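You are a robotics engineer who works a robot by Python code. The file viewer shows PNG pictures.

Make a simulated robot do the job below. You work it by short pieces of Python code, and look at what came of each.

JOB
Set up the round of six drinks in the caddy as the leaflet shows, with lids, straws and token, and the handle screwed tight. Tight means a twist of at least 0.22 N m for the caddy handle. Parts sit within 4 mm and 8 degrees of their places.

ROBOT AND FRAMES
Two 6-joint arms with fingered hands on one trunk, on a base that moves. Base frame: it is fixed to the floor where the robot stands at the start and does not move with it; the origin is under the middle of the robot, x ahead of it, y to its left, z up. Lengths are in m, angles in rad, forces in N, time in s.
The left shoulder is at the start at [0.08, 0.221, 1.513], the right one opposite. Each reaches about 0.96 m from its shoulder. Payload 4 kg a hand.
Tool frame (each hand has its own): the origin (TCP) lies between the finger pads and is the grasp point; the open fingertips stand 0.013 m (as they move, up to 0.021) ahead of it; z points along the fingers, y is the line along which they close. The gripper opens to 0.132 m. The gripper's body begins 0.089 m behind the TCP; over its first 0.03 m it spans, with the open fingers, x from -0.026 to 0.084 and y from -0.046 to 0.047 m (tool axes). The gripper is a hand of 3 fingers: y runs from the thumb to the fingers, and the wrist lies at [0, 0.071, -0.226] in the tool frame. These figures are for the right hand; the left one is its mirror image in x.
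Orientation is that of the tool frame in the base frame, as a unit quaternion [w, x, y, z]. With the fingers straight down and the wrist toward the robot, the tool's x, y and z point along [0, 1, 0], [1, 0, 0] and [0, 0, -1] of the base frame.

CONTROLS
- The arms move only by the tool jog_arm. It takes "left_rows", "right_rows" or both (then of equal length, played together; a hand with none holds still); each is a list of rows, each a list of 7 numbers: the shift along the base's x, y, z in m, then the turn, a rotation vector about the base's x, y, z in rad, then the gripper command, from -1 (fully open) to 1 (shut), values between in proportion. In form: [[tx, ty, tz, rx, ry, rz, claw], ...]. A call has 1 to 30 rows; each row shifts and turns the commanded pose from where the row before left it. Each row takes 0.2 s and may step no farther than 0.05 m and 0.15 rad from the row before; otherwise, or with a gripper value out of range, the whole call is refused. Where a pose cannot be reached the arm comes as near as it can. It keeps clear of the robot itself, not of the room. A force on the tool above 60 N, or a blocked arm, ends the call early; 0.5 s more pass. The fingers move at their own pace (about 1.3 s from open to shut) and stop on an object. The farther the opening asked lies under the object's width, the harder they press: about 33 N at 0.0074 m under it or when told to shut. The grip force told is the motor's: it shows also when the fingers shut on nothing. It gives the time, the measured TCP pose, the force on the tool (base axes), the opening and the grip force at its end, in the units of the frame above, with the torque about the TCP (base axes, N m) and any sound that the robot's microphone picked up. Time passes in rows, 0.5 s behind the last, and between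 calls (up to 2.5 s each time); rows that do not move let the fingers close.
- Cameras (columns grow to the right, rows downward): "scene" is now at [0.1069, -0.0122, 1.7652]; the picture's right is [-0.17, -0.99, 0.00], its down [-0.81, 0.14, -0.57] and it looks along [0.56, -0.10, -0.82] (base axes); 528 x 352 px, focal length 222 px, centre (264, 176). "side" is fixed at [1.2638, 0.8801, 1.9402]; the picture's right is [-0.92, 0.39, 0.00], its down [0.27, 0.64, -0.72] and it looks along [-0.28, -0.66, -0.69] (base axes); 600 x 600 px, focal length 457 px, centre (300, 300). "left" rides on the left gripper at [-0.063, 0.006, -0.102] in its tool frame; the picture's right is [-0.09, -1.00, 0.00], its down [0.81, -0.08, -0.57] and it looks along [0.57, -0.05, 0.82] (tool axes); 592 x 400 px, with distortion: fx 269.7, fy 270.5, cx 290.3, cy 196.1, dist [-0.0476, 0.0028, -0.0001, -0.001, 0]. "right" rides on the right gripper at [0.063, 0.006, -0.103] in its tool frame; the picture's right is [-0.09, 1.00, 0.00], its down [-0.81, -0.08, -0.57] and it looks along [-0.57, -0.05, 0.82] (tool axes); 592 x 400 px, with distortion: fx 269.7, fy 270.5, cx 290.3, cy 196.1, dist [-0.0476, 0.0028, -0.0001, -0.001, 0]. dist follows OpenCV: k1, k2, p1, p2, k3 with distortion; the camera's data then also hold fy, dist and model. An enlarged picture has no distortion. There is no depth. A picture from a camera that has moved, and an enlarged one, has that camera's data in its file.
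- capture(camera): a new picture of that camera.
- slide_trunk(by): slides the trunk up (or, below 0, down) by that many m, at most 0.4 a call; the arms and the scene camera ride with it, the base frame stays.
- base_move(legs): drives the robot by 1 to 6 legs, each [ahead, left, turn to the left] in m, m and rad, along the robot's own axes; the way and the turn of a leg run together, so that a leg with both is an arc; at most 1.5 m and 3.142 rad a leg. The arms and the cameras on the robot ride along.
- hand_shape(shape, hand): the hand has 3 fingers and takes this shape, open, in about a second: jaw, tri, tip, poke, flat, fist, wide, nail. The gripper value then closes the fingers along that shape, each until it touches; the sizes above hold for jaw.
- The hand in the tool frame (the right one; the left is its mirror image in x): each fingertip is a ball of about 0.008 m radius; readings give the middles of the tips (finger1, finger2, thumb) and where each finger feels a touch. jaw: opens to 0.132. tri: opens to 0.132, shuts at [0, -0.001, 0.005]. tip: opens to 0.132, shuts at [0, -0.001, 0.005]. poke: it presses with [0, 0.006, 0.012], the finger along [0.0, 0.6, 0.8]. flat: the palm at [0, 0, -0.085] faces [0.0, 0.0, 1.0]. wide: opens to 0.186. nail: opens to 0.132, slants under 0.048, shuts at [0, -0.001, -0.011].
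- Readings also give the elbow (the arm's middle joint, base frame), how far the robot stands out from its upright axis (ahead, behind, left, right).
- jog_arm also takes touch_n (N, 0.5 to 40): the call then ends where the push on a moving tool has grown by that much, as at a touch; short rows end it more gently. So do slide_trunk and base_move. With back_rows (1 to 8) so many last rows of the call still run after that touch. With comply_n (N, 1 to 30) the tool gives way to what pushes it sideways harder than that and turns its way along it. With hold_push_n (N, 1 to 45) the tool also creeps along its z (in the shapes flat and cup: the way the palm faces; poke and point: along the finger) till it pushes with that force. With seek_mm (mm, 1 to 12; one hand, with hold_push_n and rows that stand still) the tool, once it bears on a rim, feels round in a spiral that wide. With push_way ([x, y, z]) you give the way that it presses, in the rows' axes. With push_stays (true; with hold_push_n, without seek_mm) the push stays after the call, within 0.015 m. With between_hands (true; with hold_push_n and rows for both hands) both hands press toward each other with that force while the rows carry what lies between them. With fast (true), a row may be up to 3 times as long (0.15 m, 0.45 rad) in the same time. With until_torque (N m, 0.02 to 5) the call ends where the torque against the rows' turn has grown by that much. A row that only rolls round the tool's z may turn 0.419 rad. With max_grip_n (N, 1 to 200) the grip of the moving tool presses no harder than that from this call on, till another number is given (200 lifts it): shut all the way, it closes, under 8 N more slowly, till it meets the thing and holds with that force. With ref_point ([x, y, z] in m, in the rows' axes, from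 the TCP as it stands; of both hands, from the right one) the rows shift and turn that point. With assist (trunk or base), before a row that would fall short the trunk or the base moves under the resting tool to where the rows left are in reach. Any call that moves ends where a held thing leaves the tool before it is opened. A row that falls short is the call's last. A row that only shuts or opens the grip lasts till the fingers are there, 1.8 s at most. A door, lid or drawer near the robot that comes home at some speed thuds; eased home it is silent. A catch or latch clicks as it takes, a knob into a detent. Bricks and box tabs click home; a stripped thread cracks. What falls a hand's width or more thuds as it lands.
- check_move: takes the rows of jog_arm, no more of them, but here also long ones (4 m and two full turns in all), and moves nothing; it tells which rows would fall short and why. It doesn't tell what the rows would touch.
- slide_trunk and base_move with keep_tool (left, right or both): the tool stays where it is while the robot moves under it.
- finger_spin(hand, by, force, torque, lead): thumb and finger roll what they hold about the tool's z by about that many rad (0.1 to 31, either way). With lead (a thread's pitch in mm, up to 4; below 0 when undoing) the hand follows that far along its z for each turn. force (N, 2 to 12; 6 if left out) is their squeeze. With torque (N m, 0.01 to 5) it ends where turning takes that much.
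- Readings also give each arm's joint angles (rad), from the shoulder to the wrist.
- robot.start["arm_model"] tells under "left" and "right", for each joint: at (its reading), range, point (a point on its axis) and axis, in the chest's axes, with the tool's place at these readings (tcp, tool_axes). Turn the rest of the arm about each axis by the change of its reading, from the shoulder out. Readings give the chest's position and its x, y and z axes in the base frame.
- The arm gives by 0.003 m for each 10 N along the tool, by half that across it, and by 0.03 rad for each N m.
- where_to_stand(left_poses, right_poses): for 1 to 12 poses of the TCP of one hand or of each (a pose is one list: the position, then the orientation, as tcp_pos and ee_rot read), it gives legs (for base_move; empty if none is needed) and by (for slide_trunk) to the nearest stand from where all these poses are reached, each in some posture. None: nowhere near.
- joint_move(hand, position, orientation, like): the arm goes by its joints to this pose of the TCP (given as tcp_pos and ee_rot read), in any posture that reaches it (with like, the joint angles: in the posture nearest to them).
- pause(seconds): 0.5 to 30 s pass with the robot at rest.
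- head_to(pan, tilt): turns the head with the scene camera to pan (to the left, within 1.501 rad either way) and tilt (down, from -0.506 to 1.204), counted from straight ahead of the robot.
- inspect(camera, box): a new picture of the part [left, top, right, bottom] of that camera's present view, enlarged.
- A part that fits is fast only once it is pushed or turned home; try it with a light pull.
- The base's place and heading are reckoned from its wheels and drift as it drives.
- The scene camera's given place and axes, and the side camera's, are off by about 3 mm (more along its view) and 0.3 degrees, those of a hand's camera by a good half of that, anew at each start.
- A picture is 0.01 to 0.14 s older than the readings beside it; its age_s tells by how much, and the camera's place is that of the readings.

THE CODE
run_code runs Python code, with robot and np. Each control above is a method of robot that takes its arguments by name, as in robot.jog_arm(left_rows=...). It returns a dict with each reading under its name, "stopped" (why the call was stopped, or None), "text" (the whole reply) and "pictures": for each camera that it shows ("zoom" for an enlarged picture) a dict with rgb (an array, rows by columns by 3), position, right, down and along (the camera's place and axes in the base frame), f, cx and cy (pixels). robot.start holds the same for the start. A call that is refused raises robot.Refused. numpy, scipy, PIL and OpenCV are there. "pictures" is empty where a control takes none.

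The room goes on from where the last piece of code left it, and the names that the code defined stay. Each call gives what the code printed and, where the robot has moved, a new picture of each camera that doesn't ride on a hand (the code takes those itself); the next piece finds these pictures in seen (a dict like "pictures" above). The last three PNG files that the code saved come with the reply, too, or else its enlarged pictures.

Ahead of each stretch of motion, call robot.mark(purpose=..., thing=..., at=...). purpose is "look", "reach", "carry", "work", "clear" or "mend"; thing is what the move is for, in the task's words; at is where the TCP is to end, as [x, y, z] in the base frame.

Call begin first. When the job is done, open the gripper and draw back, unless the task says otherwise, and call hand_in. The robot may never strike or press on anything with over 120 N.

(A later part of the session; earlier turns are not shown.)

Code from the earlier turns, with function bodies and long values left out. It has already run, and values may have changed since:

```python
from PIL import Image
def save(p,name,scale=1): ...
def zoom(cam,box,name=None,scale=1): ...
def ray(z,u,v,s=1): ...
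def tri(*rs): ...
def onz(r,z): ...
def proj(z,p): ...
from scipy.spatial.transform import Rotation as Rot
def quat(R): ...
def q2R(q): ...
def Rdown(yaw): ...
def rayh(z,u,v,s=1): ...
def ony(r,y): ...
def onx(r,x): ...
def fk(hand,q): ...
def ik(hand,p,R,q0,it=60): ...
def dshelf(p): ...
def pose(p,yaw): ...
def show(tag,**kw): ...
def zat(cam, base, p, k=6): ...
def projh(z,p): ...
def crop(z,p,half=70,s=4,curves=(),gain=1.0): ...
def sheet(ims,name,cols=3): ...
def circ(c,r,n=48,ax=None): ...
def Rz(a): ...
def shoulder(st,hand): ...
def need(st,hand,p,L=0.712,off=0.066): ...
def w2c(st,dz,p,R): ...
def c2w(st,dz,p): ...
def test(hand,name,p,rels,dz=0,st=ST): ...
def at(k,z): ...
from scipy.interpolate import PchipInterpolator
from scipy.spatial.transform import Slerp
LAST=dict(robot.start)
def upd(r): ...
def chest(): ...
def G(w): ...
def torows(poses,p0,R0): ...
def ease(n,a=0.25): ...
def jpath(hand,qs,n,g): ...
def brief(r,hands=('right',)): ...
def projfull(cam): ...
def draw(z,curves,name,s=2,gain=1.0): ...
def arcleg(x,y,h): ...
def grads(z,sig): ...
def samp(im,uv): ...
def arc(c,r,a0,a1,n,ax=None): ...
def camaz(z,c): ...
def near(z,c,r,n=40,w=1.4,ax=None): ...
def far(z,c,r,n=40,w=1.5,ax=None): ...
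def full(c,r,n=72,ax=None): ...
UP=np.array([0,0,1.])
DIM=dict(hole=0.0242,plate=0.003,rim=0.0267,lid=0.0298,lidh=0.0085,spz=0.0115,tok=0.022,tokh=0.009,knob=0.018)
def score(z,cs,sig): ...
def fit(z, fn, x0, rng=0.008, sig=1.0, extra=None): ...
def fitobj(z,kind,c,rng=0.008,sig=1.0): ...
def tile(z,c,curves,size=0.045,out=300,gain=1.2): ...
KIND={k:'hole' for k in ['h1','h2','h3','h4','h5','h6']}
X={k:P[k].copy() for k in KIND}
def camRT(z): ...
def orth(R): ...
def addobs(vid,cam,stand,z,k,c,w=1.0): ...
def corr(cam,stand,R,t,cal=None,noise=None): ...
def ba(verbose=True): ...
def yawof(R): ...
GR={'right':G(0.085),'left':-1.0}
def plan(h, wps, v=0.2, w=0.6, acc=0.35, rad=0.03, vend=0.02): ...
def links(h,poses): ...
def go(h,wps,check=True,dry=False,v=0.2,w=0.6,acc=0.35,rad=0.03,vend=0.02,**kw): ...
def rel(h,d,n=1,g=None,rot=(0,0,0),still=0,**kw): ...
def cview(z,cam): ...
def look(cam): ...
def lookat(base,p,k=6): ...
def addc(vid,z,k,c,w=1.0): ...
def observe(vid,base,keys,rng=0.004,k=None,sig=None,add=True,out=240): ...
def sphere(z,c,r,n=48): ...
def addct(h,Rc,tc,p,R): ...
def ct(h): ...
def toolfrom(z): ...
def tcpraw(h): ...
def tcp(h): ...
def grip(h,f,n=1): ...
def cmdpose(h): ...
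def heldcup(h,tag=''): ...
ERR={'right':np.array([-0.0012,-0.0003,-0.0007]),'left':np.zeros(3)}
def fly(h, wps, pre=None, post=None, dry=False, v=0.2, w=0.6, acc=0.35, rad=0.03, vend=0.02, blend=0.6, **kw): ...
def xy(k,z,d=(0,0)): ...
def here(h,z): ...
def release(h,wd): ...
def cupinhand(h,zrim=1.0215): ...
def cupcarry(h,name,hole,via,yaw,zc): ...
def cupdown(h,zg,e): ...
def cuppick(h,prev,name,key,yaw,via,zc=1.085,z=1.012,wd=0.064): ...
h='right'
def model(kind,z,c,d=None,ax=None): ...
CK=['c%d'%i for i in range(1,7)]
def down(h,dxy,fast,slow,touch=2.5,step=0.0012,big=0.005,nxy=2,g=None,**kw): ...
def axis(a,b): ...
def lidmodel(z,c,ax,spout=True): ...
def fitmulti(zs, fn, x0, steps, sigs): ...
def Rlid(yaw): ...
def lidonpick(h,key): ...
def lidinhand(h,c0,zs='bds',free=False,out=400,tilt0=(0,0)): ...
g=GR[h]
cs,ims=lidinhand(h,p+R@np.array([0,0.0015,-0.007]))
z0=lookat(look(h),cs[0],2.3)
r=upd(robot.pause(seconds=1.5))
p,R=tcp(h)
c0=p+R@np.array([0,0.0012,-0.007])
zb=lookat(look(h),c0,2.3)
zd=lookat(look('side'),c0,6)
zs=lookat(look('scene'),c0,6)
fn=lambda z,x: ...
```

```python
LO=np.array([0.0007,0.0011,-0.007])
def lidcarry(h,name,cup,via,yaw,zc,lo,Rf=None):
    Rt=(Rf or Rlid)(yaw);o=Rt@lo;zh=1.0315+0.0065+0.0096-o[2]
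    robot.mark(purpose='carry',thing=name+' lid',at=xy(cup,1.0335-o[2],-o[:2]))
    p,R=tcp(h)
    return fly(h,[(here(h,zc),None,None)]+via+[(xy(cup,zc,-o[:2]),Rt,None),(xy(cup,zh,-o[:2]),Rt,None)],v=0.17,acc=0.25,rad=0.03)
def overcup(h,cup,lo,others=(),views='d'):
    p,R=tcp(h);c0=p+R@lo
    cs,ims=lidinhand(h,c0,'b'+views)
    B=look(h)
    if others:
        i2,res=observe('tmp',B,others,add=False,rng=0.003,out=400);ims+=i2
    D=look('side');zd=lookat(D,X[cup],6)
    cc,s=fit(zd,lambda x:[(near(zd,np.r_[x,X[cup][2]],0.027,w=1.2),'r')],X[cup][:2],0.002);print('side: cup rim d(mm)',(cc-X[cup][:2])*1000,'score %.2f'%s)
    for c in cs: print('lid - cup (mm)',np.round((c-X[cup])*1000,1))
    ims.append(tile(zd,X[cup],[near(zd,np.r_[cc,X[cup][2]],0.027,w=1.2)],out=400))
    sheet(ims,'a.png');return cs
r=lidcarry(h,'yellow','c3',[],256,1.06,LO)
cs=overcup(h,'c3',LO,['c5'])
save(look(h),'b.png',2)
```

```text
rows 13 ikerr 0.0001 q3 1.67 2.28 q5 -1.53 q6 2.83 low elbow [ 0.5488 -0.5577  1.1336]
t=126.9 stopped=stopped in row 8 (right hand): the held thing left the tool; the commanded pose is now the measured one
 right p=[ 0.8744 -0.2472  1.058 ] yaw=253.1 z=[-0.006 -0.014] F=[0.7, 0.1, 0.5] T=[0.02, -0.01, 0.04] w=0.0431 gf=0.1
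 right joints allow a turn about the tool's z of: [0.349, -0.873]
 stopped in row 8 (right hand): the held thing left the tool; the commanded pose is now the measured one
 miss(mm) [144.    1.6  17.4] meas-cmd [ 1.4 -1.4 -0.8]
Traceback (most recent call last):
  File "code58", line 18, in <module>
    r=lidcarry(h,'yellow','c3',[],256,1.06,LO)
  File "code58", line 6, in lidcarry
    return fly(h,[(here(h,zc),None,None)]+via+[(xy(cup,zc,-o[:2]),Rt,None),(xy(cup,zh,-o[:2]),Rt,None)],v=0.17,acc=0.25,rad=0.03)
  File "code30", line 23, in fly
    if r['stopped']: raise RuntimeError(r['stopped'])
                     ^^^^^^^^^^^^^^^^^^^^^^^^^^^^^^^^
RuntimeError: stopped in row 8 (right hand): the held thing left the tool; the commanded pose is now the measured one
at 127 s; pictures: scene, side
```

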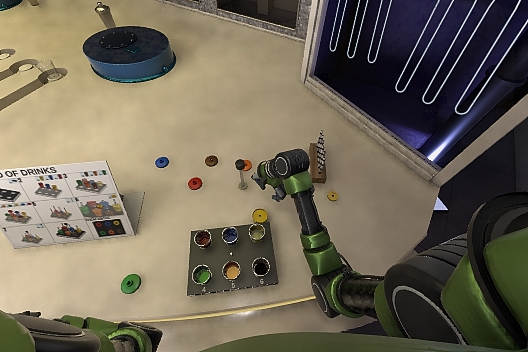

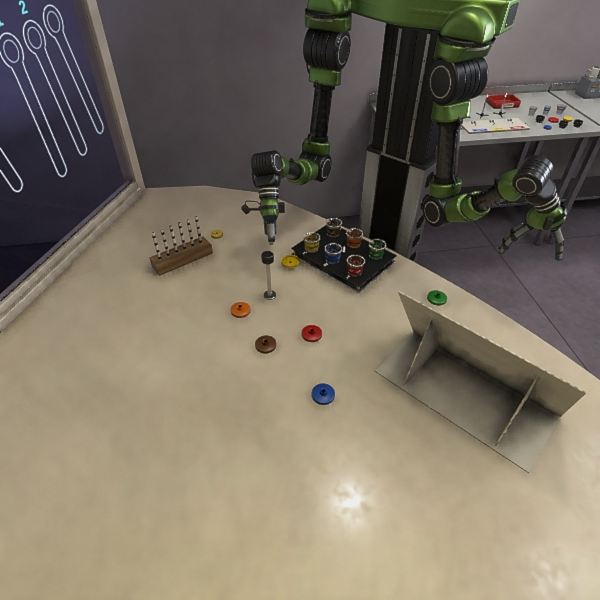

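```python
print(r['text'][:0]);S=look('scene');D=look('side')
c0=onz(ray(S,260,216),0.9606);print(c0)
KIND['Lye3']='lid';X['Lye3']=c0
i1,res=observe('tmp',S,['Lye3'],add=False,rng=0.008,out=400);X['Lye3']=res['Lye3']
i2,_=observe('tmp',D,['Lye3'],add=False,out=400)
i3,_=observe('tmp',look(h),['Lye3'],add=False,out=400)
_=observe('tmp',S,CK,add=False);print(X['Lye3'])
sheet(i1+i2+i3,'a.png');zoom('scene',[180,185,300,305],'b.png',2);save(look(h),'c.png',2)
```

```text
[ 0.8172 -0.2312  0.9606]
tmp Lye3 d(mm) [3.7 1.4] score 0.41
tmp Lye3 d(mm) [-3.9 -3.1] score 0.29
tmp Lye3 d(mm) [-2.  -1.7] score 0.24
tmp c1 d(mm) [0.2 0.2] score 0.71
tmp c2 d(mm) [0.1 0.2] score 0.71
tmp c3 d(mm) [0.2 0.3] score 0.66
tmp c4 d(mm) [0.2 0.2] score 0.70
tmp c5 d(mm) [0.2 0.3] score 0.70
tmp c6 d(mm) [0.2 0.2] score 0.79
[ 0.8209 -0.2298  0.9606]
at 128 s; pictures: a.png, b.png, c.png
```

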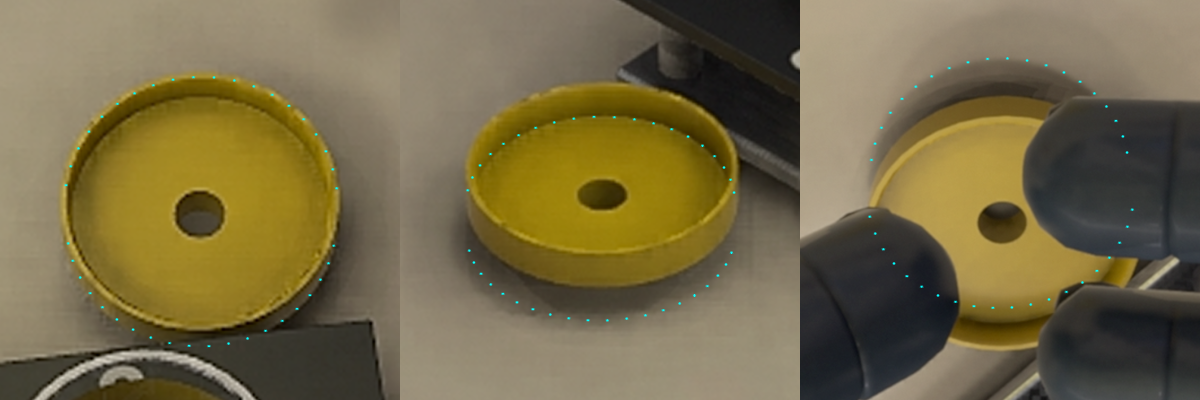

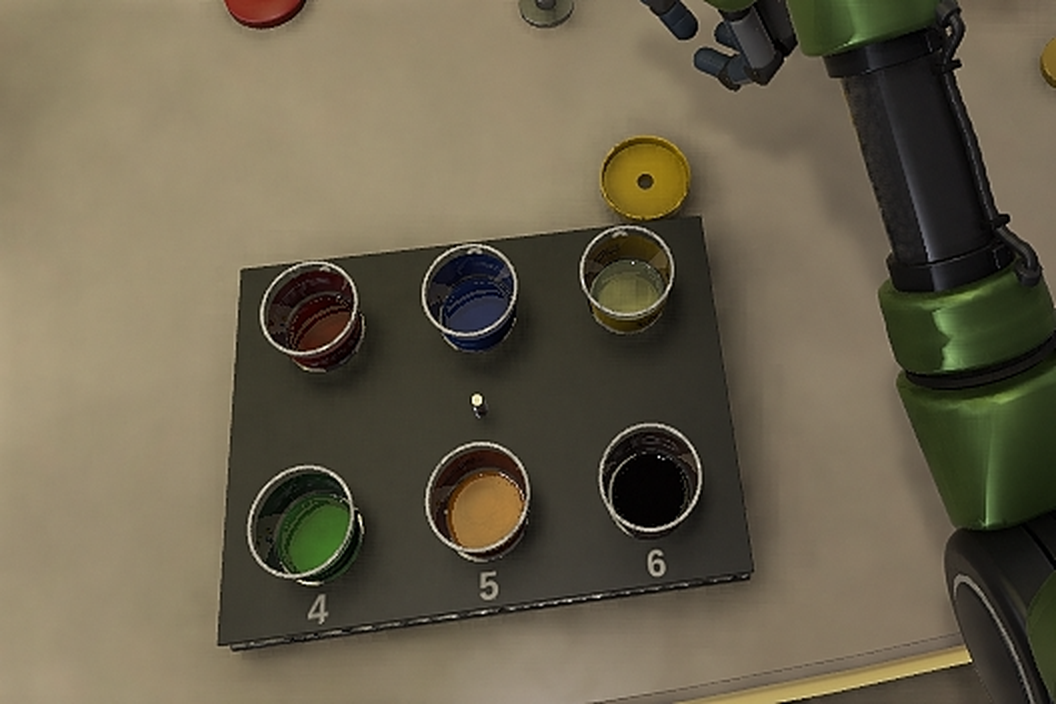

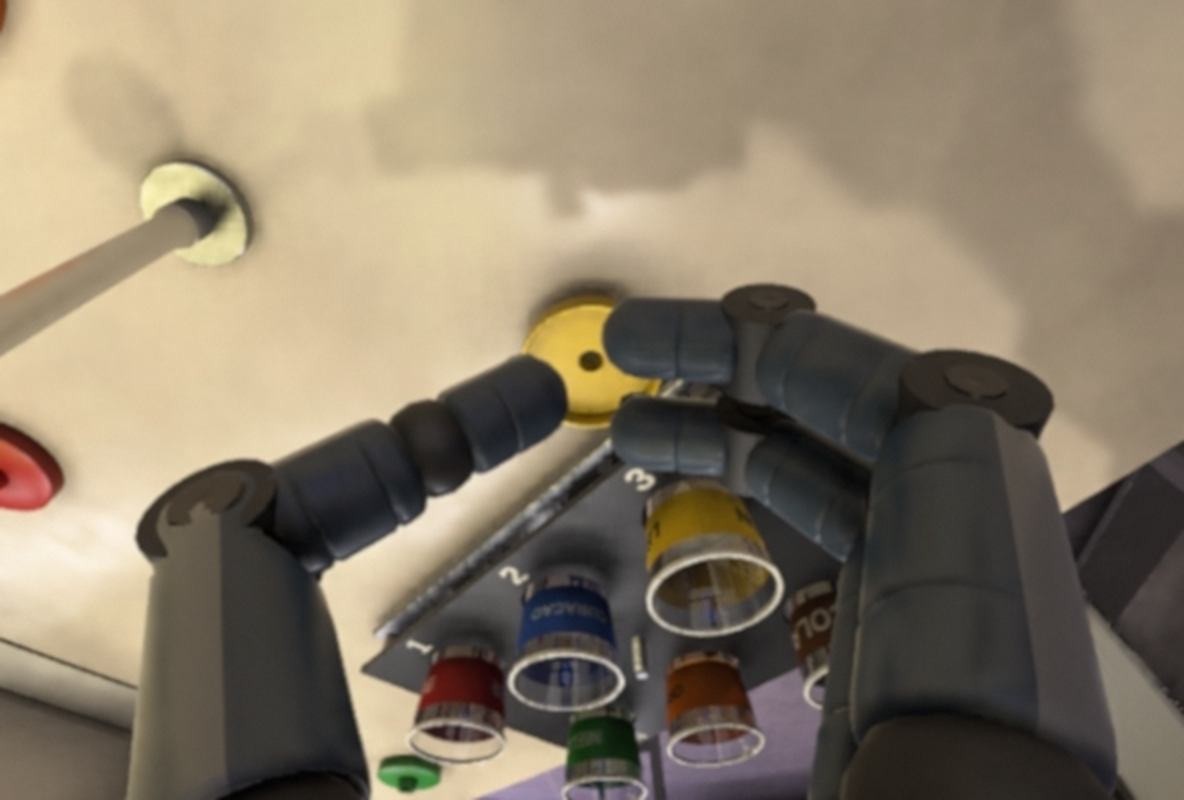

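```python
S=look('scene');D=look('side')
c0=np.array([0.814,-0.233,0.971]);zs=lookat(S,c0,6);zd=lookat(D,c0,6)
def invlid(z,c,ax): return [(far(z,c,DIM['lid'],ax=ax),'e'),(near(z,c-ax*DIM['lidh'],DIM['lid'],ax=ax),'e'),(near(z,c,0.0285,ax=ax),'e')]
a,_=fitobj(zs,'lid',c0,0.008);b,_=fitobj(zd,'lid',c0,0.008);print(a,b)
x,s=fitmulti([zs,zd],lambda z,x:invlid(z,x[:3],axis(x[3],x[4])),np.r_[a,0,0],[.0007]*3+[.02]*2,[1,1]);print(x[:3],np.degrees(x[3:]),s)
INV=x[:3].copy()
sheet([tile(z,x[:3],invlid(z,x[:3],axis(x[3],x[4])),out=450) for z in (zs,zd)],'a.png')
# obstacle spheres
HANDLE=np.array([0.930,-0.1145])
def obstacles():
    o=[]
    for z in np.arange(0.96,1.101,0.01): o.append(('handle',[*HANDLE,z],0.02))
    for k in CK:
        for z in [0.99,1.015]: o.append((k,[*X[k][:2],z],0.033))
    for t in np.linspace(0,1,6):
        for z in np.arange(0.97,1.092,0.015): o.append(('straws',[1.22-0.147*t,-0.376-0.036*t,z],0.008))
    b0,b1=np.array([0.605,0.19,0.951]),np.array([0.414,0.56,0.951]);up=np.array([0.128,0.061,0.264])
    for s in np.linspace(0,1,22):
        for t in np.linspace(0,1,16): o.append(('leaflet',b0+(b1-b0)*s+up*t,0.008))
    return o
OB=obstacles()
def body(h,p,R,pts,w=0.08):
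    sx=1 if h=='right' else -1;yy=w/2+0.008
    loc=[([0,0,-0.11],0.047),([0,0.025,-0.15],0.042),([0,0.05,-0.19],0.045),([0,0.071,-0.226],0.055),([sx*0.068,0.006,-0.108],0.022),([-sx*0.04,0,-0.11],0.022),
         ([0,-yy,0.004],0.011),([0,yy,0.005],0.02),([0,-0.066,-0.032],0.015),([0,0.064,-0.05],0.026),([0,yy+0.01,-0.018],0.024)]
    out=[(p+R@np.array(a),r) for a,r in loc]
    for t in np.linspace(0,1,6): out.append((pts[3]+(pts[5]-pts[3])*t,0.06 if t==0 else 0.045))
    for t in np.linspace(0.2,0.8,4): out.append((pts[1]+(pts[3]-pts[1])*t,0.05))
    return out
def clear(h,poses,qs=None,w=0.08,skip=()):
    lk=links(h,poses);worst={};ob=[o for o in OB if o[0] not in skip];op=np.array([o[1] for o in ob]);orr=np.array([o[2] for o in ob])
    for i,((p,R,g),(q,e,pts)) in enumerate(zip(poses,lk)):
        for j,(c,r) in enumerate(body(h,p,R,pts,w)):
            d=np.linalg.norm(op-c,axis=1)-orr-r;k=d.argmin();n=ob[k][0]
            if d[k]<worst.get(n,(9,))[0]: worst[n]=(round(float(d[k]),3),i,j)
            if j not in(6,7,10) and c[2]-r-0.951<worst.get('top',(9,))[0]: worst['top']=(round(float(c[2]-r-0.951),3),i,j)
    qs=np.array([l[0] for l in lk])
    print(h,'n',len(poses),'ikerr %.4f'%max(l[1] for l in lk),'qmin',qs.min(0).round(2),'qmax',qs.max(0).round(2),'\n  ',{k:v for k,v in worst.items() if v[0]<0.08})
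    return lk
c,C=chest();fw=np.array([np.cos(0.489),np.sin(0.489),0]);lf=np.array([-np.sin(0.489),np.cos(0.489),0])
HO=np.array([0.382,-0.393,0])+fw*0.48+lf*0.0+[0,0,1.18];print(HO)
def frame(z,y): y=y-z*(y@z);y/=np.linalg.norm(y);return np.stack([np.cross(y,z),y,z],1)
for phi in [-45,-30,0,30,45]:
    f=np.radians(phi);yR=-UP*np.cos(f)-fw*np.sin(f);yL=-fw*np.cos(f)+UP*np.sin(f)
    RR=frame(lf,yR);RL=frame(-lf,yL)
    qr,e1=ik('right',C.T@(HO-c),C.T@RR,[0,0.4,0,1.5,1.5,-1.3,2.2],150);ql,e2=ik('left',C.T@(HO-c),C.T@RL,[0,0.4,0,1.5,1.2,-0.9,-2.6],150)
    print(phi,qr.round(2),round(e1,4),ql.round(2),round(e2,4))
```

```text
[ 0.8153 -0.2313  0.971 ] [ 0.8165 -0.2316  0.971 ]
[ 0.8161 -0.2324  0.97  ] [ 0.9741 -1.0759] 0.3860814571380615
[ 0.8057 -0.1675  1.18  ]
-45 [ 0.01  0.19  0.    1.43  2.13 -2.01  0.97] 0.0067 [ 0.06  0.01  0.    1.66  2.05 -1.11 -3.  ] 0.2898
-30 [ 0.01  0.15  0.    1.45  2.21 -1.89  1.19] 0.0 [ 0.04 -0.07  0.    1.79  1.87 -0.97 -3.  ] 0.1893
0 [ 0.01  0.06  0.    1.54  2.27 -1.56  1.6 ] 0.0 [ 0.01 -0.13  0.    1.94  1.37 -0.91 -2.83] 0.0001
30 [ 0.01 -0.04  0.    1.67  2.18 -1.22  2.05] 0.0 [ 0.01 -0.08  0.    2.    1.01 -1.16 -2.15] 0.0
45 [ 0.01 -0.08  0.    1.75  2.06 -1.06  2.33] 0.0 [ 0.01 -0.04  0.    2.01  0.92 -1.33 -1.89] 0.0
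at 128 s; pictures: a.png
```

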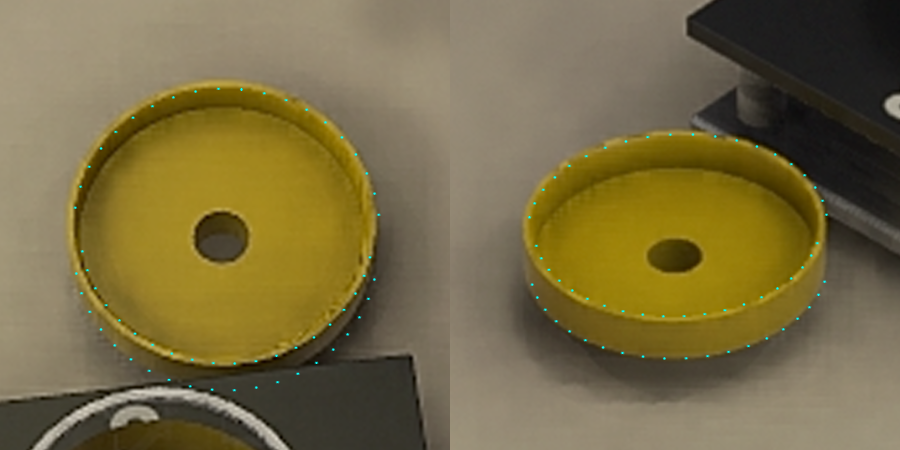

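```python
def ringfit(z,c,rng=0.004,sig=1.0):
    x,s=fit(z,lambda x:[(far(z,np.r_[x,c[2]],0.0298,w=1.7),'e'),(far(z,np.r_[x,c[2]],0.0285,w=1.2),'e'),(full(np.r_[x,c[2]-0.0082],0.0061,24),'e')],c[:2],rng,sig);return np.r_[x,c[2]],s
for z in (zs,zd): print(ringfit(z,np.r_[INV[:2],0.971]))
INV=ringfit(zs,np.r_[INV[:2],0.971])[0]
robot.mark(purpose='mend',thing='yellow lid',at=[float(INV[0]),float(INV[1]),0.971])
r=upd(robot.hand_shape(shape='jaw',hand='right'));GR[h]=-1.0
yaw=294;d=-(Rdown(np.radians(yaw))@np.array([0,0.0015,0]))[:2]
wp=[([INV[0]+d[0],INV[1]+d[1],1.058],290,G(0.08)),([INV[0]+d[0],INV[1]+d[1],1.0],yaw,G(0.076))]
clear(h,plan(h,wp,rad=0.02));fly(h,wp,rad=0.02)
p,R=tcp(h);zb=lookat(look(h),INV,2.5);c,s=ringfit(zb,INV,0.004,2.0);e=(c-(p+R@np.array([0,0.0015,0])))[:2];print(c,s,e*1000)
sheet([tile(zb,c,[circ(c,0.0298)],size=0.06,out=600)],'a.png')
```

```text
(array([ 0.8165, -0.2313,  0.971 ]), np.float64(0.4936472773551941))
(array([ 0.816 , -0.2322,  0.971 ]), np.float64(0.4337426722049713))
right n 10 ikerr 0.0001 qmin [-0.23  0.05  0.    1.89  0.38 -1.74  2.03] qmax [-0.19  0.09  0.    2.03  0.67 -1.53  2.61] 
   {'handle': (0.046, 0, 8), 'top': (0.066, 9, 8), 'c3': (0.048, 9, 6), 'c2': (0.052, 9, 8)}
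rows 10 ikerr 0.0001 q3 1.89 2.03 q5 -1.74 q6 2.61 low elbow [ 0.5947 -0.5149  1.1385]
t=131.6 stopped=None
 right p=[ 0.8168 -0.2296  1.0021] yaw=294.0 z=[-0.001 -0.003] F=[-0.6, 0.2, 0.1] T=[0.02, 0.01, 0.01] w=0.0762 gf=0.0
 right joints allow a turn about the tool's z of: [0.873, -0.524]
 miss(mm) [0.8 0.4 2.1] meas-cmd [-0.2  0.   1.2]
[ 0.8147 -0.2305  0.971 ] 0.3992803990840912 [-2.6392  0.4325]
at 132 s; pictures: scene, side, a.png
```

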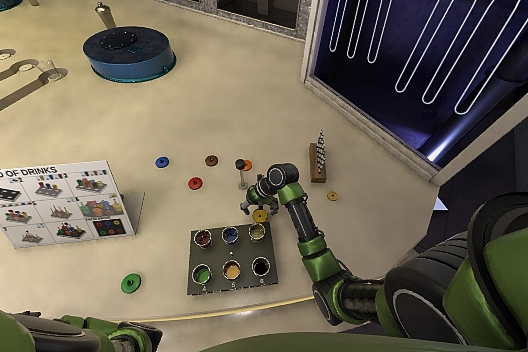

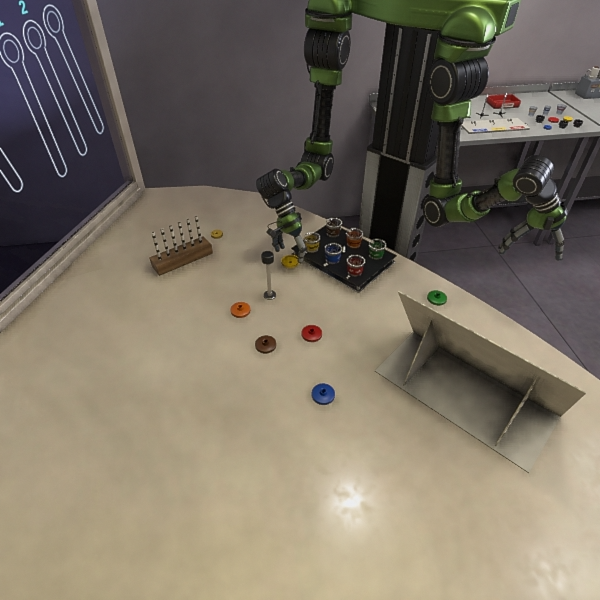

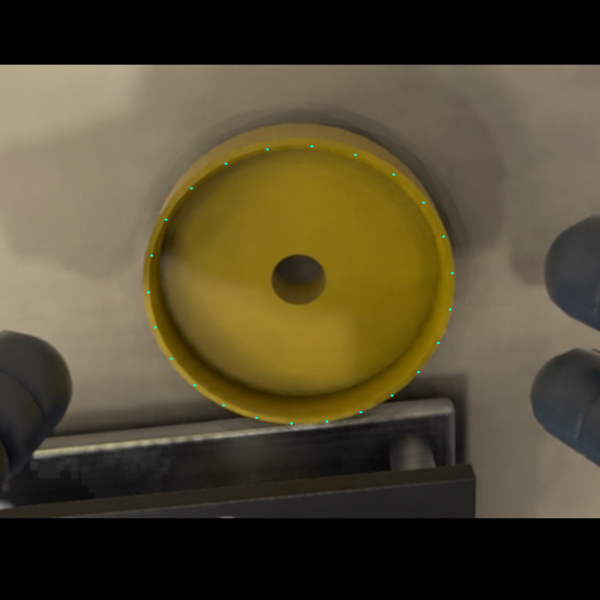

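```python
TILT=np.radians(-1.1)
tgt=np.array([0.8155,-0.2312,0.9712])-np.r_[(Rlid(294)@np.array([0,0.0015,0.0045]))[:2],0]
go(h,[(tgt,Rlid(294),G(0.072))],v=0.06,touch_n=4)
r=grip(h,9)
p,R=tcp(h);zb=lookat(look(h),INV,2.2);c,s=ringfit(zb,INV,0.004,2.0);print('ring in tool',R.T@(c-p)*1000)
zd=lookat(look('side'),INV,6)
sheet([tile(zb,c,[circ(c,0.0298)],size=0.05,out=500),tile(zd,c,[],size=0.05,out=500)],'a.png')
```

```text
t=133.3 stopped=None
 right p=[ 0.8146 -0.2301  0.9678] yaw=294.1 z=[ 0.008 -0.011] F=[-0.4, 0.7, 0.5] T=[0.01, 0.01, -0.04] w=0.0724 gf=0.1
 right joints allow a turn about the tool's z of: [0.873, -0.698]
t=134.8 stopped=None
 right p=[ 0.8146 -0.2301  0.9678] yaw=294.1 z=[ 0.009 -0.01 ] F=[-0.5, 0.3, 0.6] T=[-0.02, 0.01, -0.01] w=0.0544 gf=9.1
 left_mean force: [-0.14, -0.15, 0.14]
 right_mean force: [-0.08, 0.09, 0.17]
 right_touch: [[0.0099, 0.0302, 0.0046], [-0.01, 0.0302, 0.0047], [0.0013, -0.0294, 0.0041]]
 right joints allow a turn about the tool's z of: [0.873, -0.698]
[[0.0109, 0.0356, 0.0053], [-0.0114, 0.0365, 0.0054], [0.0005, -0.0348, 0.0045]]
ring in tool [ 1.142   2.3959 -3.1196]
at 135 s; pictures: scene, side, a.png
```

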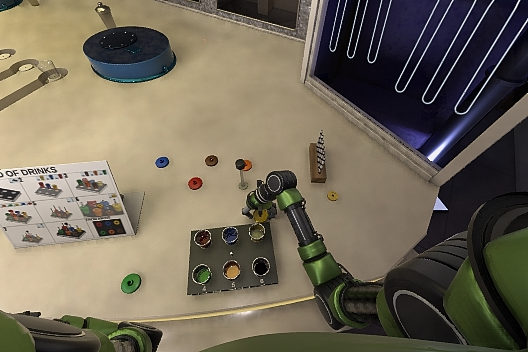

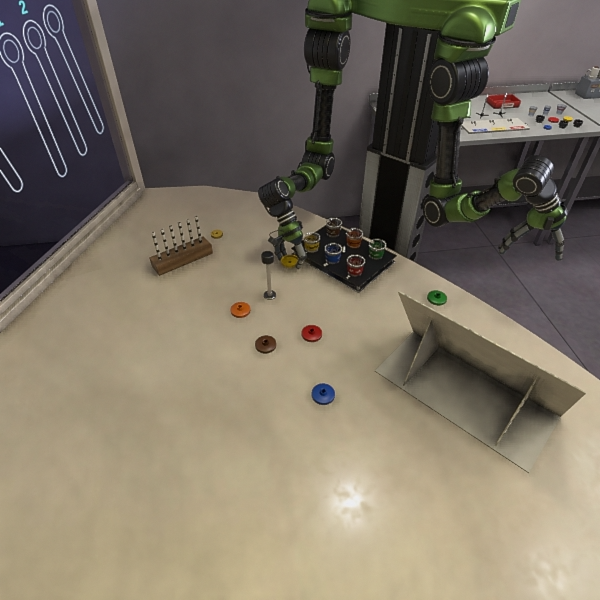

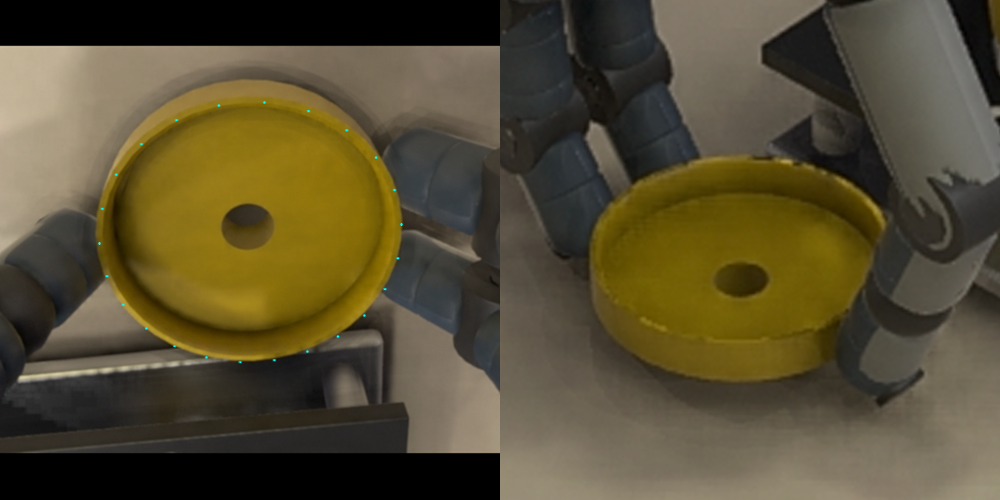

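```python
print('cmd',cmdpose(h),'raw',tcpraw(h)[0],'cam',tcp(h)[0])
r=upd(robot.jog_arm(right_rows=[[0,0,0,0,0,0,G(0.063)],[0,0,0.0035,0,0,0,G(0.063)],[0,0,0,0,0,0,G(0.063)],[0,0,0,0,0,0,1.0]],max_grip_n=9));GR[h]=1.0;brief(r);print(r['right_fingertips'])
print('cmd',cmdpose(h),'raw',tcpraw(h)[0],'cam',tcp(h)[0])
p,R=tcp(h);zb=lookat(look(h),INV,2.2)
def invm(z,c,ax): return [(far(z,c,0.0298,w=1.3,ax=ax),'e'),(near(z,c-ax*0.0096,0.0298,w=1.1,ax=ax),'e'),(near(z,c,0.0285,w=1.1,ax=ax),'e'),(far(z,c-ax*0.0082,0.0285,w=1.1,ax=ax),'e'),(full(c-ax*0.0082,0.0061,24,ax=ax),'e')]
x,s=fitmulti([zb],lambda z,x:invm(z,x[:3],axis(x[3],x[4])),np.r_[p+R@np.array([0,0.0015,0.0]),0,0],[.0007]*3+[.02]*2,[2]);print('ring in tool',R.T@(x[:3]-p)*1000,np.degrees(x[3:]),s)
zd=lookat(look('side'),INV,6)
sheet([tile(zb,x[:3],invm(zb,x[:3],axis(x[3],x[4])),size=0.05,out=600),tile(zd,INV,[],size=0.05,out=600)],'a.png')
```

```text
cmd [ 0.8152 -0.2296  0.9699] raw [ 0.8161 -0.2296  0.9699] cam [ 0.8146 -0.2301  0.9678]
t=137.3 stopped=None
 right p=[ 0.8153 -0.2299  0.973 ] yaw=294.2 z=[ 0.009 -0.009] F=[-0.1, -1.0, 0.3] T=[0.01, 0.02, -0.02] w=0.0547 gf=8.6
 left_mean force: [0.08, -0.02, 0.18]
 right_mean force: [0.19, -0.11, 0.24]
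 right_touch: [[0.0103, 0.03, 0.0052], [-0.0097, 0.0302, 0.0044], [0.0013, -0.0287, 0.0037]]
 right joints allow a turn about the tool's z of: [0.873, -0.524]
[[0.0109, 0.0356, 0.0053], [-0.0124, 0.035, 0.0054], [0.0004, -0.0362, 0.004]]
cmd [ 0.8159 -0.2297  0.9738] raw [ 0.8177 -0.2286  0.9725] cam [ 0.8153 -0.2299  0.973 ]
ring in tool [1.6077 1.4598 0.9532] [-1.2891  2.1798] 0.36073940992355347
at 137 s; pictures: scene, side, a.png
```

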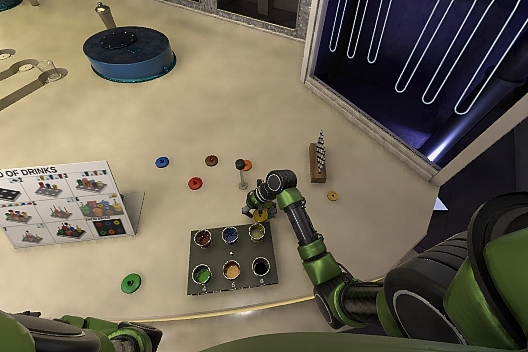

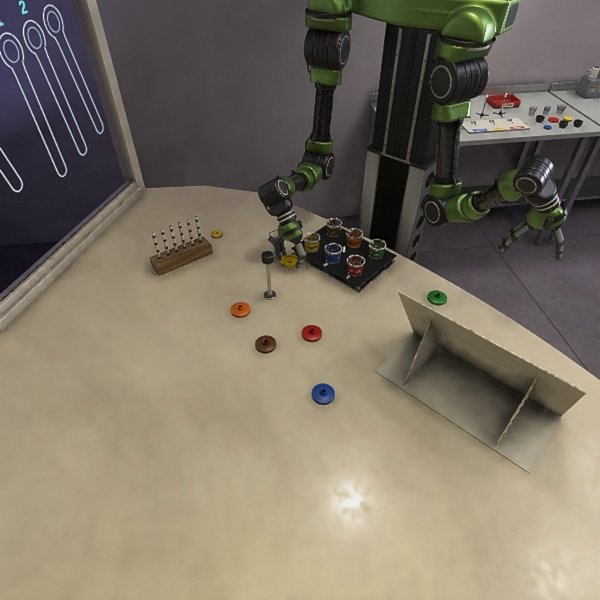

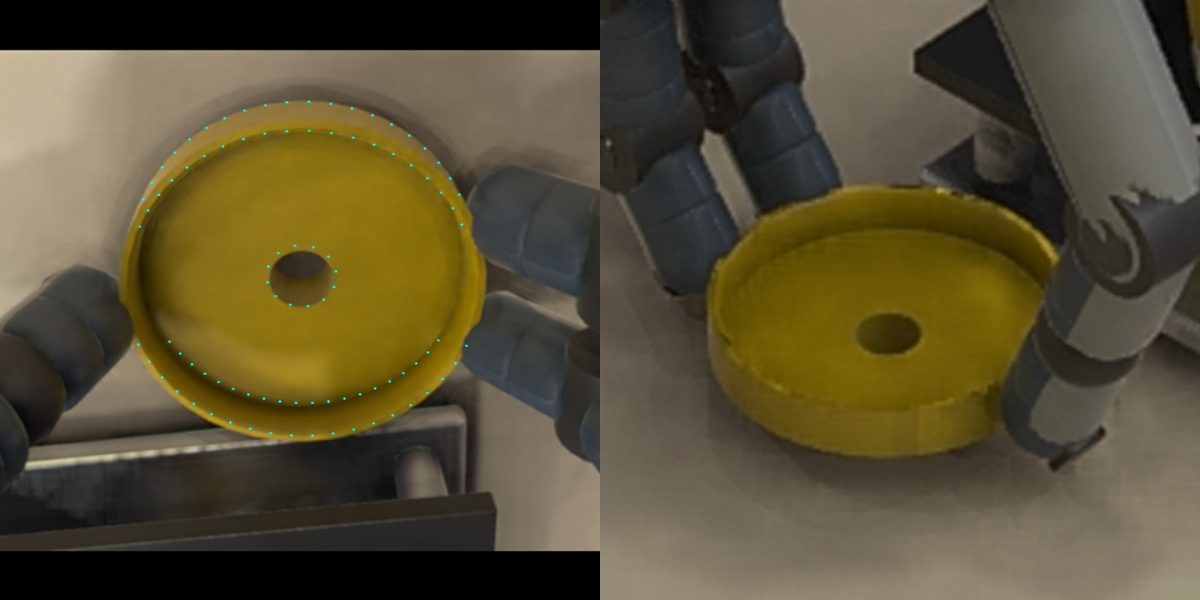

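```python
def est(h):
    p,R=tcp(h);pr,Rr=tcpraw(h);return (p+pr+cmdpose(h)+ERR[h]*0.6)/3,orth(R+Rr)
f=np.radians(30);yR=-UP*np.cos(f)-fw*np.sin(f);yL=-fw*np.cos(f)+UP*np.sin(f)
RR=frame(lf,yR);RL=frame(-lf,yL);c,C=chest()
LIDR=np.array([0.0014,0.0015,0.0005])
HL=HO+RR@(LIDR+[0,0,0.008])-RL@np.array([0,0.0015,0])
def jplan(h,qs,n,gs,a=0.2):
    qs=np.array(qs);L=np.r_[0,np.cumsum(np.abs(np.diff(qs,axis=0)).max(1))];f=PchipInterpolator(L/L[-1],qs)
    p0,R0=est(h);c,C=chest();pf,Rf,_,_=fk(h,qs[0]);dp=p0-(c+C@pf);dr=Rot.from_matrix(R0@(C@Rf).T).as_rotvec();out=[]
    for s in ease(n,a):
        p,R,_,_=fk(h,f(s));out.append((c+C@p+dp*(1-s),Rot.from_rotvec(dr*(1-s)).as_matrix()@C@R,float(np.interp(s,np.linspace(0,1,len(gs)),gs))))
    return out
def solve(h,p,R,q0):
    c,C=chest();q,e=ik(h,C.T@(np.array(p)-c),C.T@R,q0,150);assert e<1e-3,(q,e);return q
qR0=np.array(LAST['right_joint angles']);qL0=np.array(LAST['left_joint angles']);p,R=est('right')
qRa=solve('right',p+[0.004,0.002,0.04],R,qR0);qRb=solve('right',p+[0.006,0.003,0.11],R,qRa)
qR1=solve('right',HO,RR,[0.01,-0.04,0,1.67,2.18,-1.22,2.05]);qL1=solve('left',HL+lf*0.04,RL,[0.01,-0.08,0,2.0,1.01,-1.16,-2.15])
print(qR0,qRb,qR1,qL0,qL1,sep='\n')
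lift=plan('right',[(p+[0.006,0.003,0.09],R,None)],v=0.08,vend=0.06)
qRb=solve('right',lift[-1][0],R,qR0)
f2=PchipInterpolator([0,1],np.array([qRb,qR1]));n2=30-len(lift)
t=(np.arange(n2)+0.5)/n2;v=np.minimum(1,np.minimum(0.45+t/0.25,0.12+(1-t)/0.25));ss=np.cumsum(v)/v.sum()
pr=lift+[(c+C@fk('right',f2(s))[0],C@fk('right',f2(s))[1],1.0) for s in ss]
pl=jplan('left',[qL0,qL1],30,[-1,G(0.08)])
lkr=clear('right',pr,w=0.055);lkl=clear('left',pl,w=0.12)
dm=min(np.linalg.norm(a-b)-ra-rb for i in range(30) for a,ra in body('right',*pr[i][:2],lkr[i][2],0.055) for b,rb in body('left',*pl[i][:2],lkl[i][2],0.08));print('between arms',dm)
for a,b in zip(pr[::3],pl[::3]): print(a[0],a[1][:,2],'|',b[0],b[1][:,2])
rr=torows(pr,*est('right'));rl=torows(pl,*est('left'))
for x in (rr,rl): print(np.linalg.norm(np.array(x)[:,:3],axis=1).max(),np.linalg.norm(np.array(x)[:,3:6],axis=1).max())
print(robot.check_move(left_rows=rl,right_rows=rr)['text'])
```

```text
[-0.243  0.023  0.     1.843  0.648 -1.604  1.991]
[-0.2359  0.147   0.      2.0275  0.6812 -1.8553  2.1798]
[ 0.0146 -0.0363  0.      1.6677  2.1794 -1.2196  2.0503]
[ 1.182  0.077  0.     2.358 -0.522 -1.881 -2.618]
[ 0.1518 -0.0675  0.      1.9774  1.0802 -1.2641 -2.2269]
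right n 30 ikerr 0.0000 qmin [-0.24 -0.04  0.    1.67  0.65 -1.81  2.01] qmax [ 0.01  0.12  0.    1.99  2.18 -1.22  2.14] 
   {'c3': (0.026, 13, 7), 'top': (0.05, 0, 8), 'handle': (0.062, 1, 4), 'c2': (0.037, 17, 7)}
left n 30 ikerr 0.0001 qmin [ 0.15 -0.07  0.    1.98 -0.52 -1.88 -2.61] qmax [ 1.16  0.08  0.    2.35  1.08 -1.26 -2.23] 
   {'leaflet': (0.005, 15, 6), 'c1': (0.067, 29, 4), 'handle': (0.071, 29, 6)}
between arms 0.028274980888472804
[ 0.8162 -0.2295  0.9852] [ 0.009  -0.009  -0.9999] | [0.2672 0.2002 1.1476] [ 0.0074 -0.0029 -1.    ]
[ 0.8198 -0.2276  1.0324] [ 0.0093 -0.0087 -0.9999] | [0.3069 0.2145 1.137 ] [ 0.0703  0.0075 -0.9975]
[ 0.818  -0.222   1.0613] [-0.015   0.0202 -0.9997] | [0.3848 0.2265 1.1203] [ 0.1986 -0.0061 -0.9801]
[ 0.7986 -0.2013  1.0584] [-0.1371  0.159  -0.9777] | [0.475  0.2178 1.1068] [ 0.3463 -0.0736 -0.9352]
[ 0.7783 -0.1805  1.0648] [-0.2787  0.3193 -0.9057] | [0.5622 0.1864 1.1004] [ 0.4775 -0.193  -0.8572]
[ 0.7642 -0.1642  1.0807] [-0.4026  0.4725 -0.784 ] | [0.6396 0.1358 1.1021] [ 0.5716 -0.3508 -0.7418]
[ 0.7591 -0.1538  1.104 ] [-0.4928  0.6125 -0.618 ] | [0.7019 0.0714 1.1123] [ 0.6148 -0.525  -0.5886]
[ 0.7648 -0.1505  1.1313] [-0.5368  0.7328 -0.4182] | [0.7466 0.0003 1.1302] [ 0.6031 -0.6895 -0.401 ]
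[ 0.7817 -0.1555  1.1587] [-0.5266  0.8265 -0.199 ] | [ 0.7733 -0.069   1.1538] [ 0.5452 -0.816  -0.1921]
[ 0.8    -0.1644  1.1758] [-0.4856  0.8732 -0.0421] | [ 0.7827 -0.1118  1.1717] [ 0.4886 -0.8713 -0.045 ]
0.01579669363066089 0.08575917111940765
0.0310773178965819 0.09284037031288847
every row is in reach
left fingertips at the last pose, as now bent (base frame): [[0.725, -0.162, 1.204], [0.735, -0.156, 1.225], [0.844, -0.098, 1.14]]
right fingertips at the last pose, as now bent (base frame): [[0.796, -0.167, 1.143], [0.778, -0.177, 1.156], [0.819, -0.156, 1.211]]
at 137 s; pictures: scene, side
```

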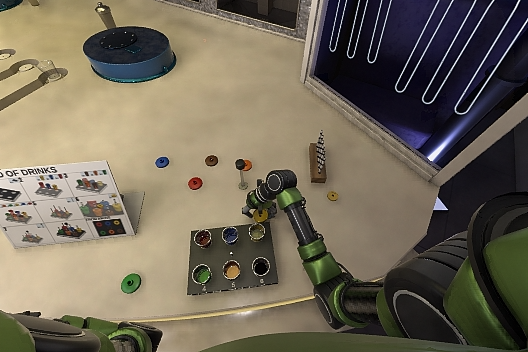

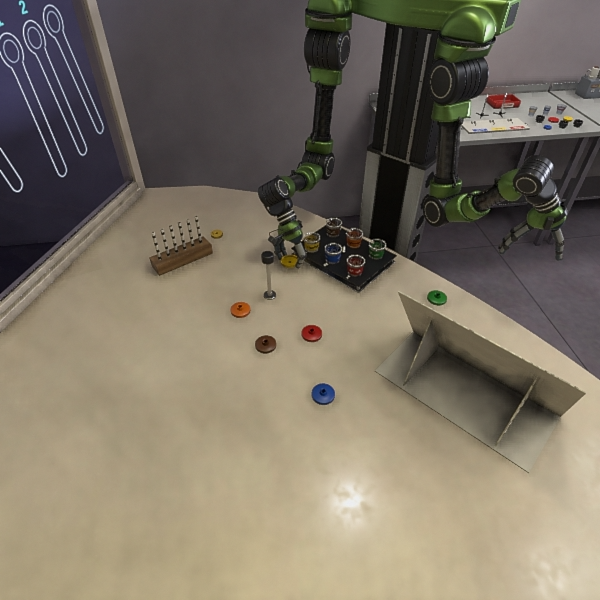

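```python
def resamp(poses,n):
    m=len(poses);return poses+[poses[-1]]*(n-m) if m<=n else None
pL0,RL0=est('left')
Rm=Slerp([0,1],Rot.from_matrix([RL0,RL]))(0.55).as_matrix()
pl=plan('left',[([0.54,0.05,1.15],pl[15][1],G(0.09)),(HL+lf*0.04,RL,G(0.08))],v=0.15,w=0.55,rad=0.12)
pr=plan('right',[(p+[0.004,0.002,0.075],R,None),(HO,RR,None)],v=0.09,w=0.45,acc=0.15,rad=0.04)
print(len(pl),len(pr));n=max(len(pl),len(pr));pl=[(*tcp('left'),-1.0)]*(n-len(pl))+pl;pr=resamp(pr,n)
lkr=clear('right',pr,w=0.055);lkl=clear('left',pl,w=0.11)
dm=min(np.linalg.norm(a-b)-ra-rb for i in range(n) for a,ra in body('right',*pr[i][:2],lkr[i][2],0.055) for b,rb in body('left',*pl[i][:2],lkl[i][2],0.08));print('between arms',dm)
rr=torows(pr,*tcp('right'));rl=torows(pl,*tcp('left'))
for x in (rr,rl): print(np.linalg.norm(np.array(x)[:,:3],axis=1).max(),np.linalg.norm(np.array(x)[:,3:6],axis=1).max())
print(robot.check_move(left_rows=rl[:30],right_rows=rr[:30])['text'])
```

```text
24 25
right n 25 ikerr 0.0001 qmin [-0.25 -0.04  0.    1.67  0.65 -1.77  2.  ] qmax [ 0.08  0.11  0.    1.98  2.18 -1.22  2.22] 
   {'c3': (0.035, 0, 5), 'top': (0.047, 0, 8), 'handle': (0.062, 1, 4), 'c2': (0.05, 0, 8)}
left n 25 ikerr 0.0043 qmin [ 0.15 -0.23  0.    1.98 -0.53 -1.97 -2.62] qmax [ 1.17  0.08  0.    2.57  1.08 -1.26 -2.2 ] 
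   {'c1': (0.067, 24, 4), 'handle': (0.076, 24, 6)}
between arms 0.02835393185472213
0.01784663770942423 0.0892369947299728
0.028803176583825457 0.1064150294063769
left hand would fall short: row 8, 9 (row 8: joint 3 at its end (1 is at the shoulder); short by 0.01 m and 0.035 rad; another posture of the arm reaches the last pose; with assist the robot looks for a place from which the rows are in reach)
left fingertips at the last pose, as now bent (base frame): [[0.726, -0.162, 1.203], [0.737, -0.157, 1.224], [0.845, -0.098, 1.139]]
right fingertips at the last pose, as now bent (base frame): [[0.796, -0.166, 1.143], [0.778, -0.176, 1.156], [0.819, -0.155, 1.211]]
at 137 s; pictures: scene, side
```

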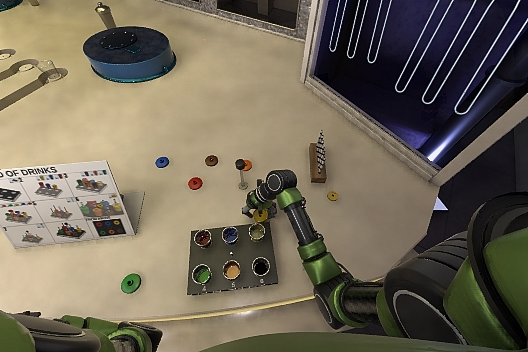

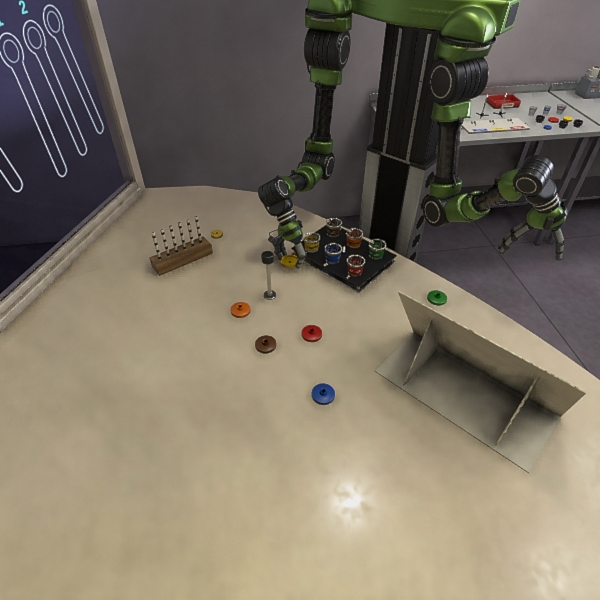

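```python
pj=jplan('left',[qL0,qL1],30,[-1,G(0.08)])
pl=plan('left',[([0.55,0.10,1.125],pj[14][1],G(0.09)),(HL+lf*0.04,RL,G(0.08))],v=0.15,w=0.55,rad=0.14)
pr=plan('right',[(p+[0.004,0.002,0.075],R,None),(HO,RR,None)],v=0.09,w=0.45,acc=0.15,rad=0.04)
n=max(len(pl),len(pr));pl=[(*tcp('left'),-1.0)]*(n-len(pl))+pl;pr=resamp(pr,n)
lkr=clear('right',pr,w=0.055);lkl=clear('left',pl,w=0.11)
rr=torows(pr,*tcp('right'));rl=torows(pl,*tcp('left'))
t=robot.check_move(left_rows=rl,right_rows=rr)['text'];print(t.split('\n')[0])
assert t.startswith('every row') and max(l[0][3] for l in lkl)<2.54
robot.mark(purpose='mend',thing='yellow lid',at=[float(a) for a in HO])
r=upd(robot.jog_arm(left_rows=rl,right_rows=rr));GR['left']=G(0.08);brief(r,('right','left'))
save(look('left'),'a.png',2);save(look('right'),'b.png',2);save(lookat(look('scene'),HO,4),'c.png',2)
```

```text
right n 25 ikerr 0.0001 qmin [-0.25 -0.04  0.    1.67  0.65 -1.77  2.  ] qmax [ 0.08  0.11  0.    1.98  2.18 -1.22  2.22] 
   {'c3': (0.035, 0, 5), 'top': (0.047, 0, 8), 'handle': (0.062, 1, 4), 'c2': (0.05, 0, 8)}
left n 25 ikerr 0.0000 qmin [ 0.15 -0.17  0.    1.98 -0.53 -1.92 -2.61] qmax [ 1.17  0.08  0.    2.48  1.08 -1.26 -2.2 ] 
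   {'c1': (0.067, 24, 4), 'handle': (0.076, 24, 6)}
every row is in reach
t=143.6 stopped=None
 right p=[ 0.8049 -0.1669  1.1804] yaw=208.2 z=[-0.472  0.882] F=[-1.5, -0.5, -0.2] T=[0.01, 0.04, 0.0] w=0.0542 gf=8.7
 left p=[ 0.7838 -0.1251  1.1759] yaw=208.3 z=[ 0.472 -0.881] F=[0.2, -0.2, -0.4] T=[0.03, -0.02, -0.02] w=0.0794 gf=0.1
 right_touch: [[0.0106, 0.0296, 0.0054], [-0.0101, 0.0291, 0.0046], [0.0012, -0.0296, 0.0041]]
 left joints allow a turn about the tool's z of: [0.524, -1.047]
 right joints allow a turn about the tool's z of: [0.698, -1.222]
at 144 s; pictures: scene, side, a.png, b.png, c.png
```

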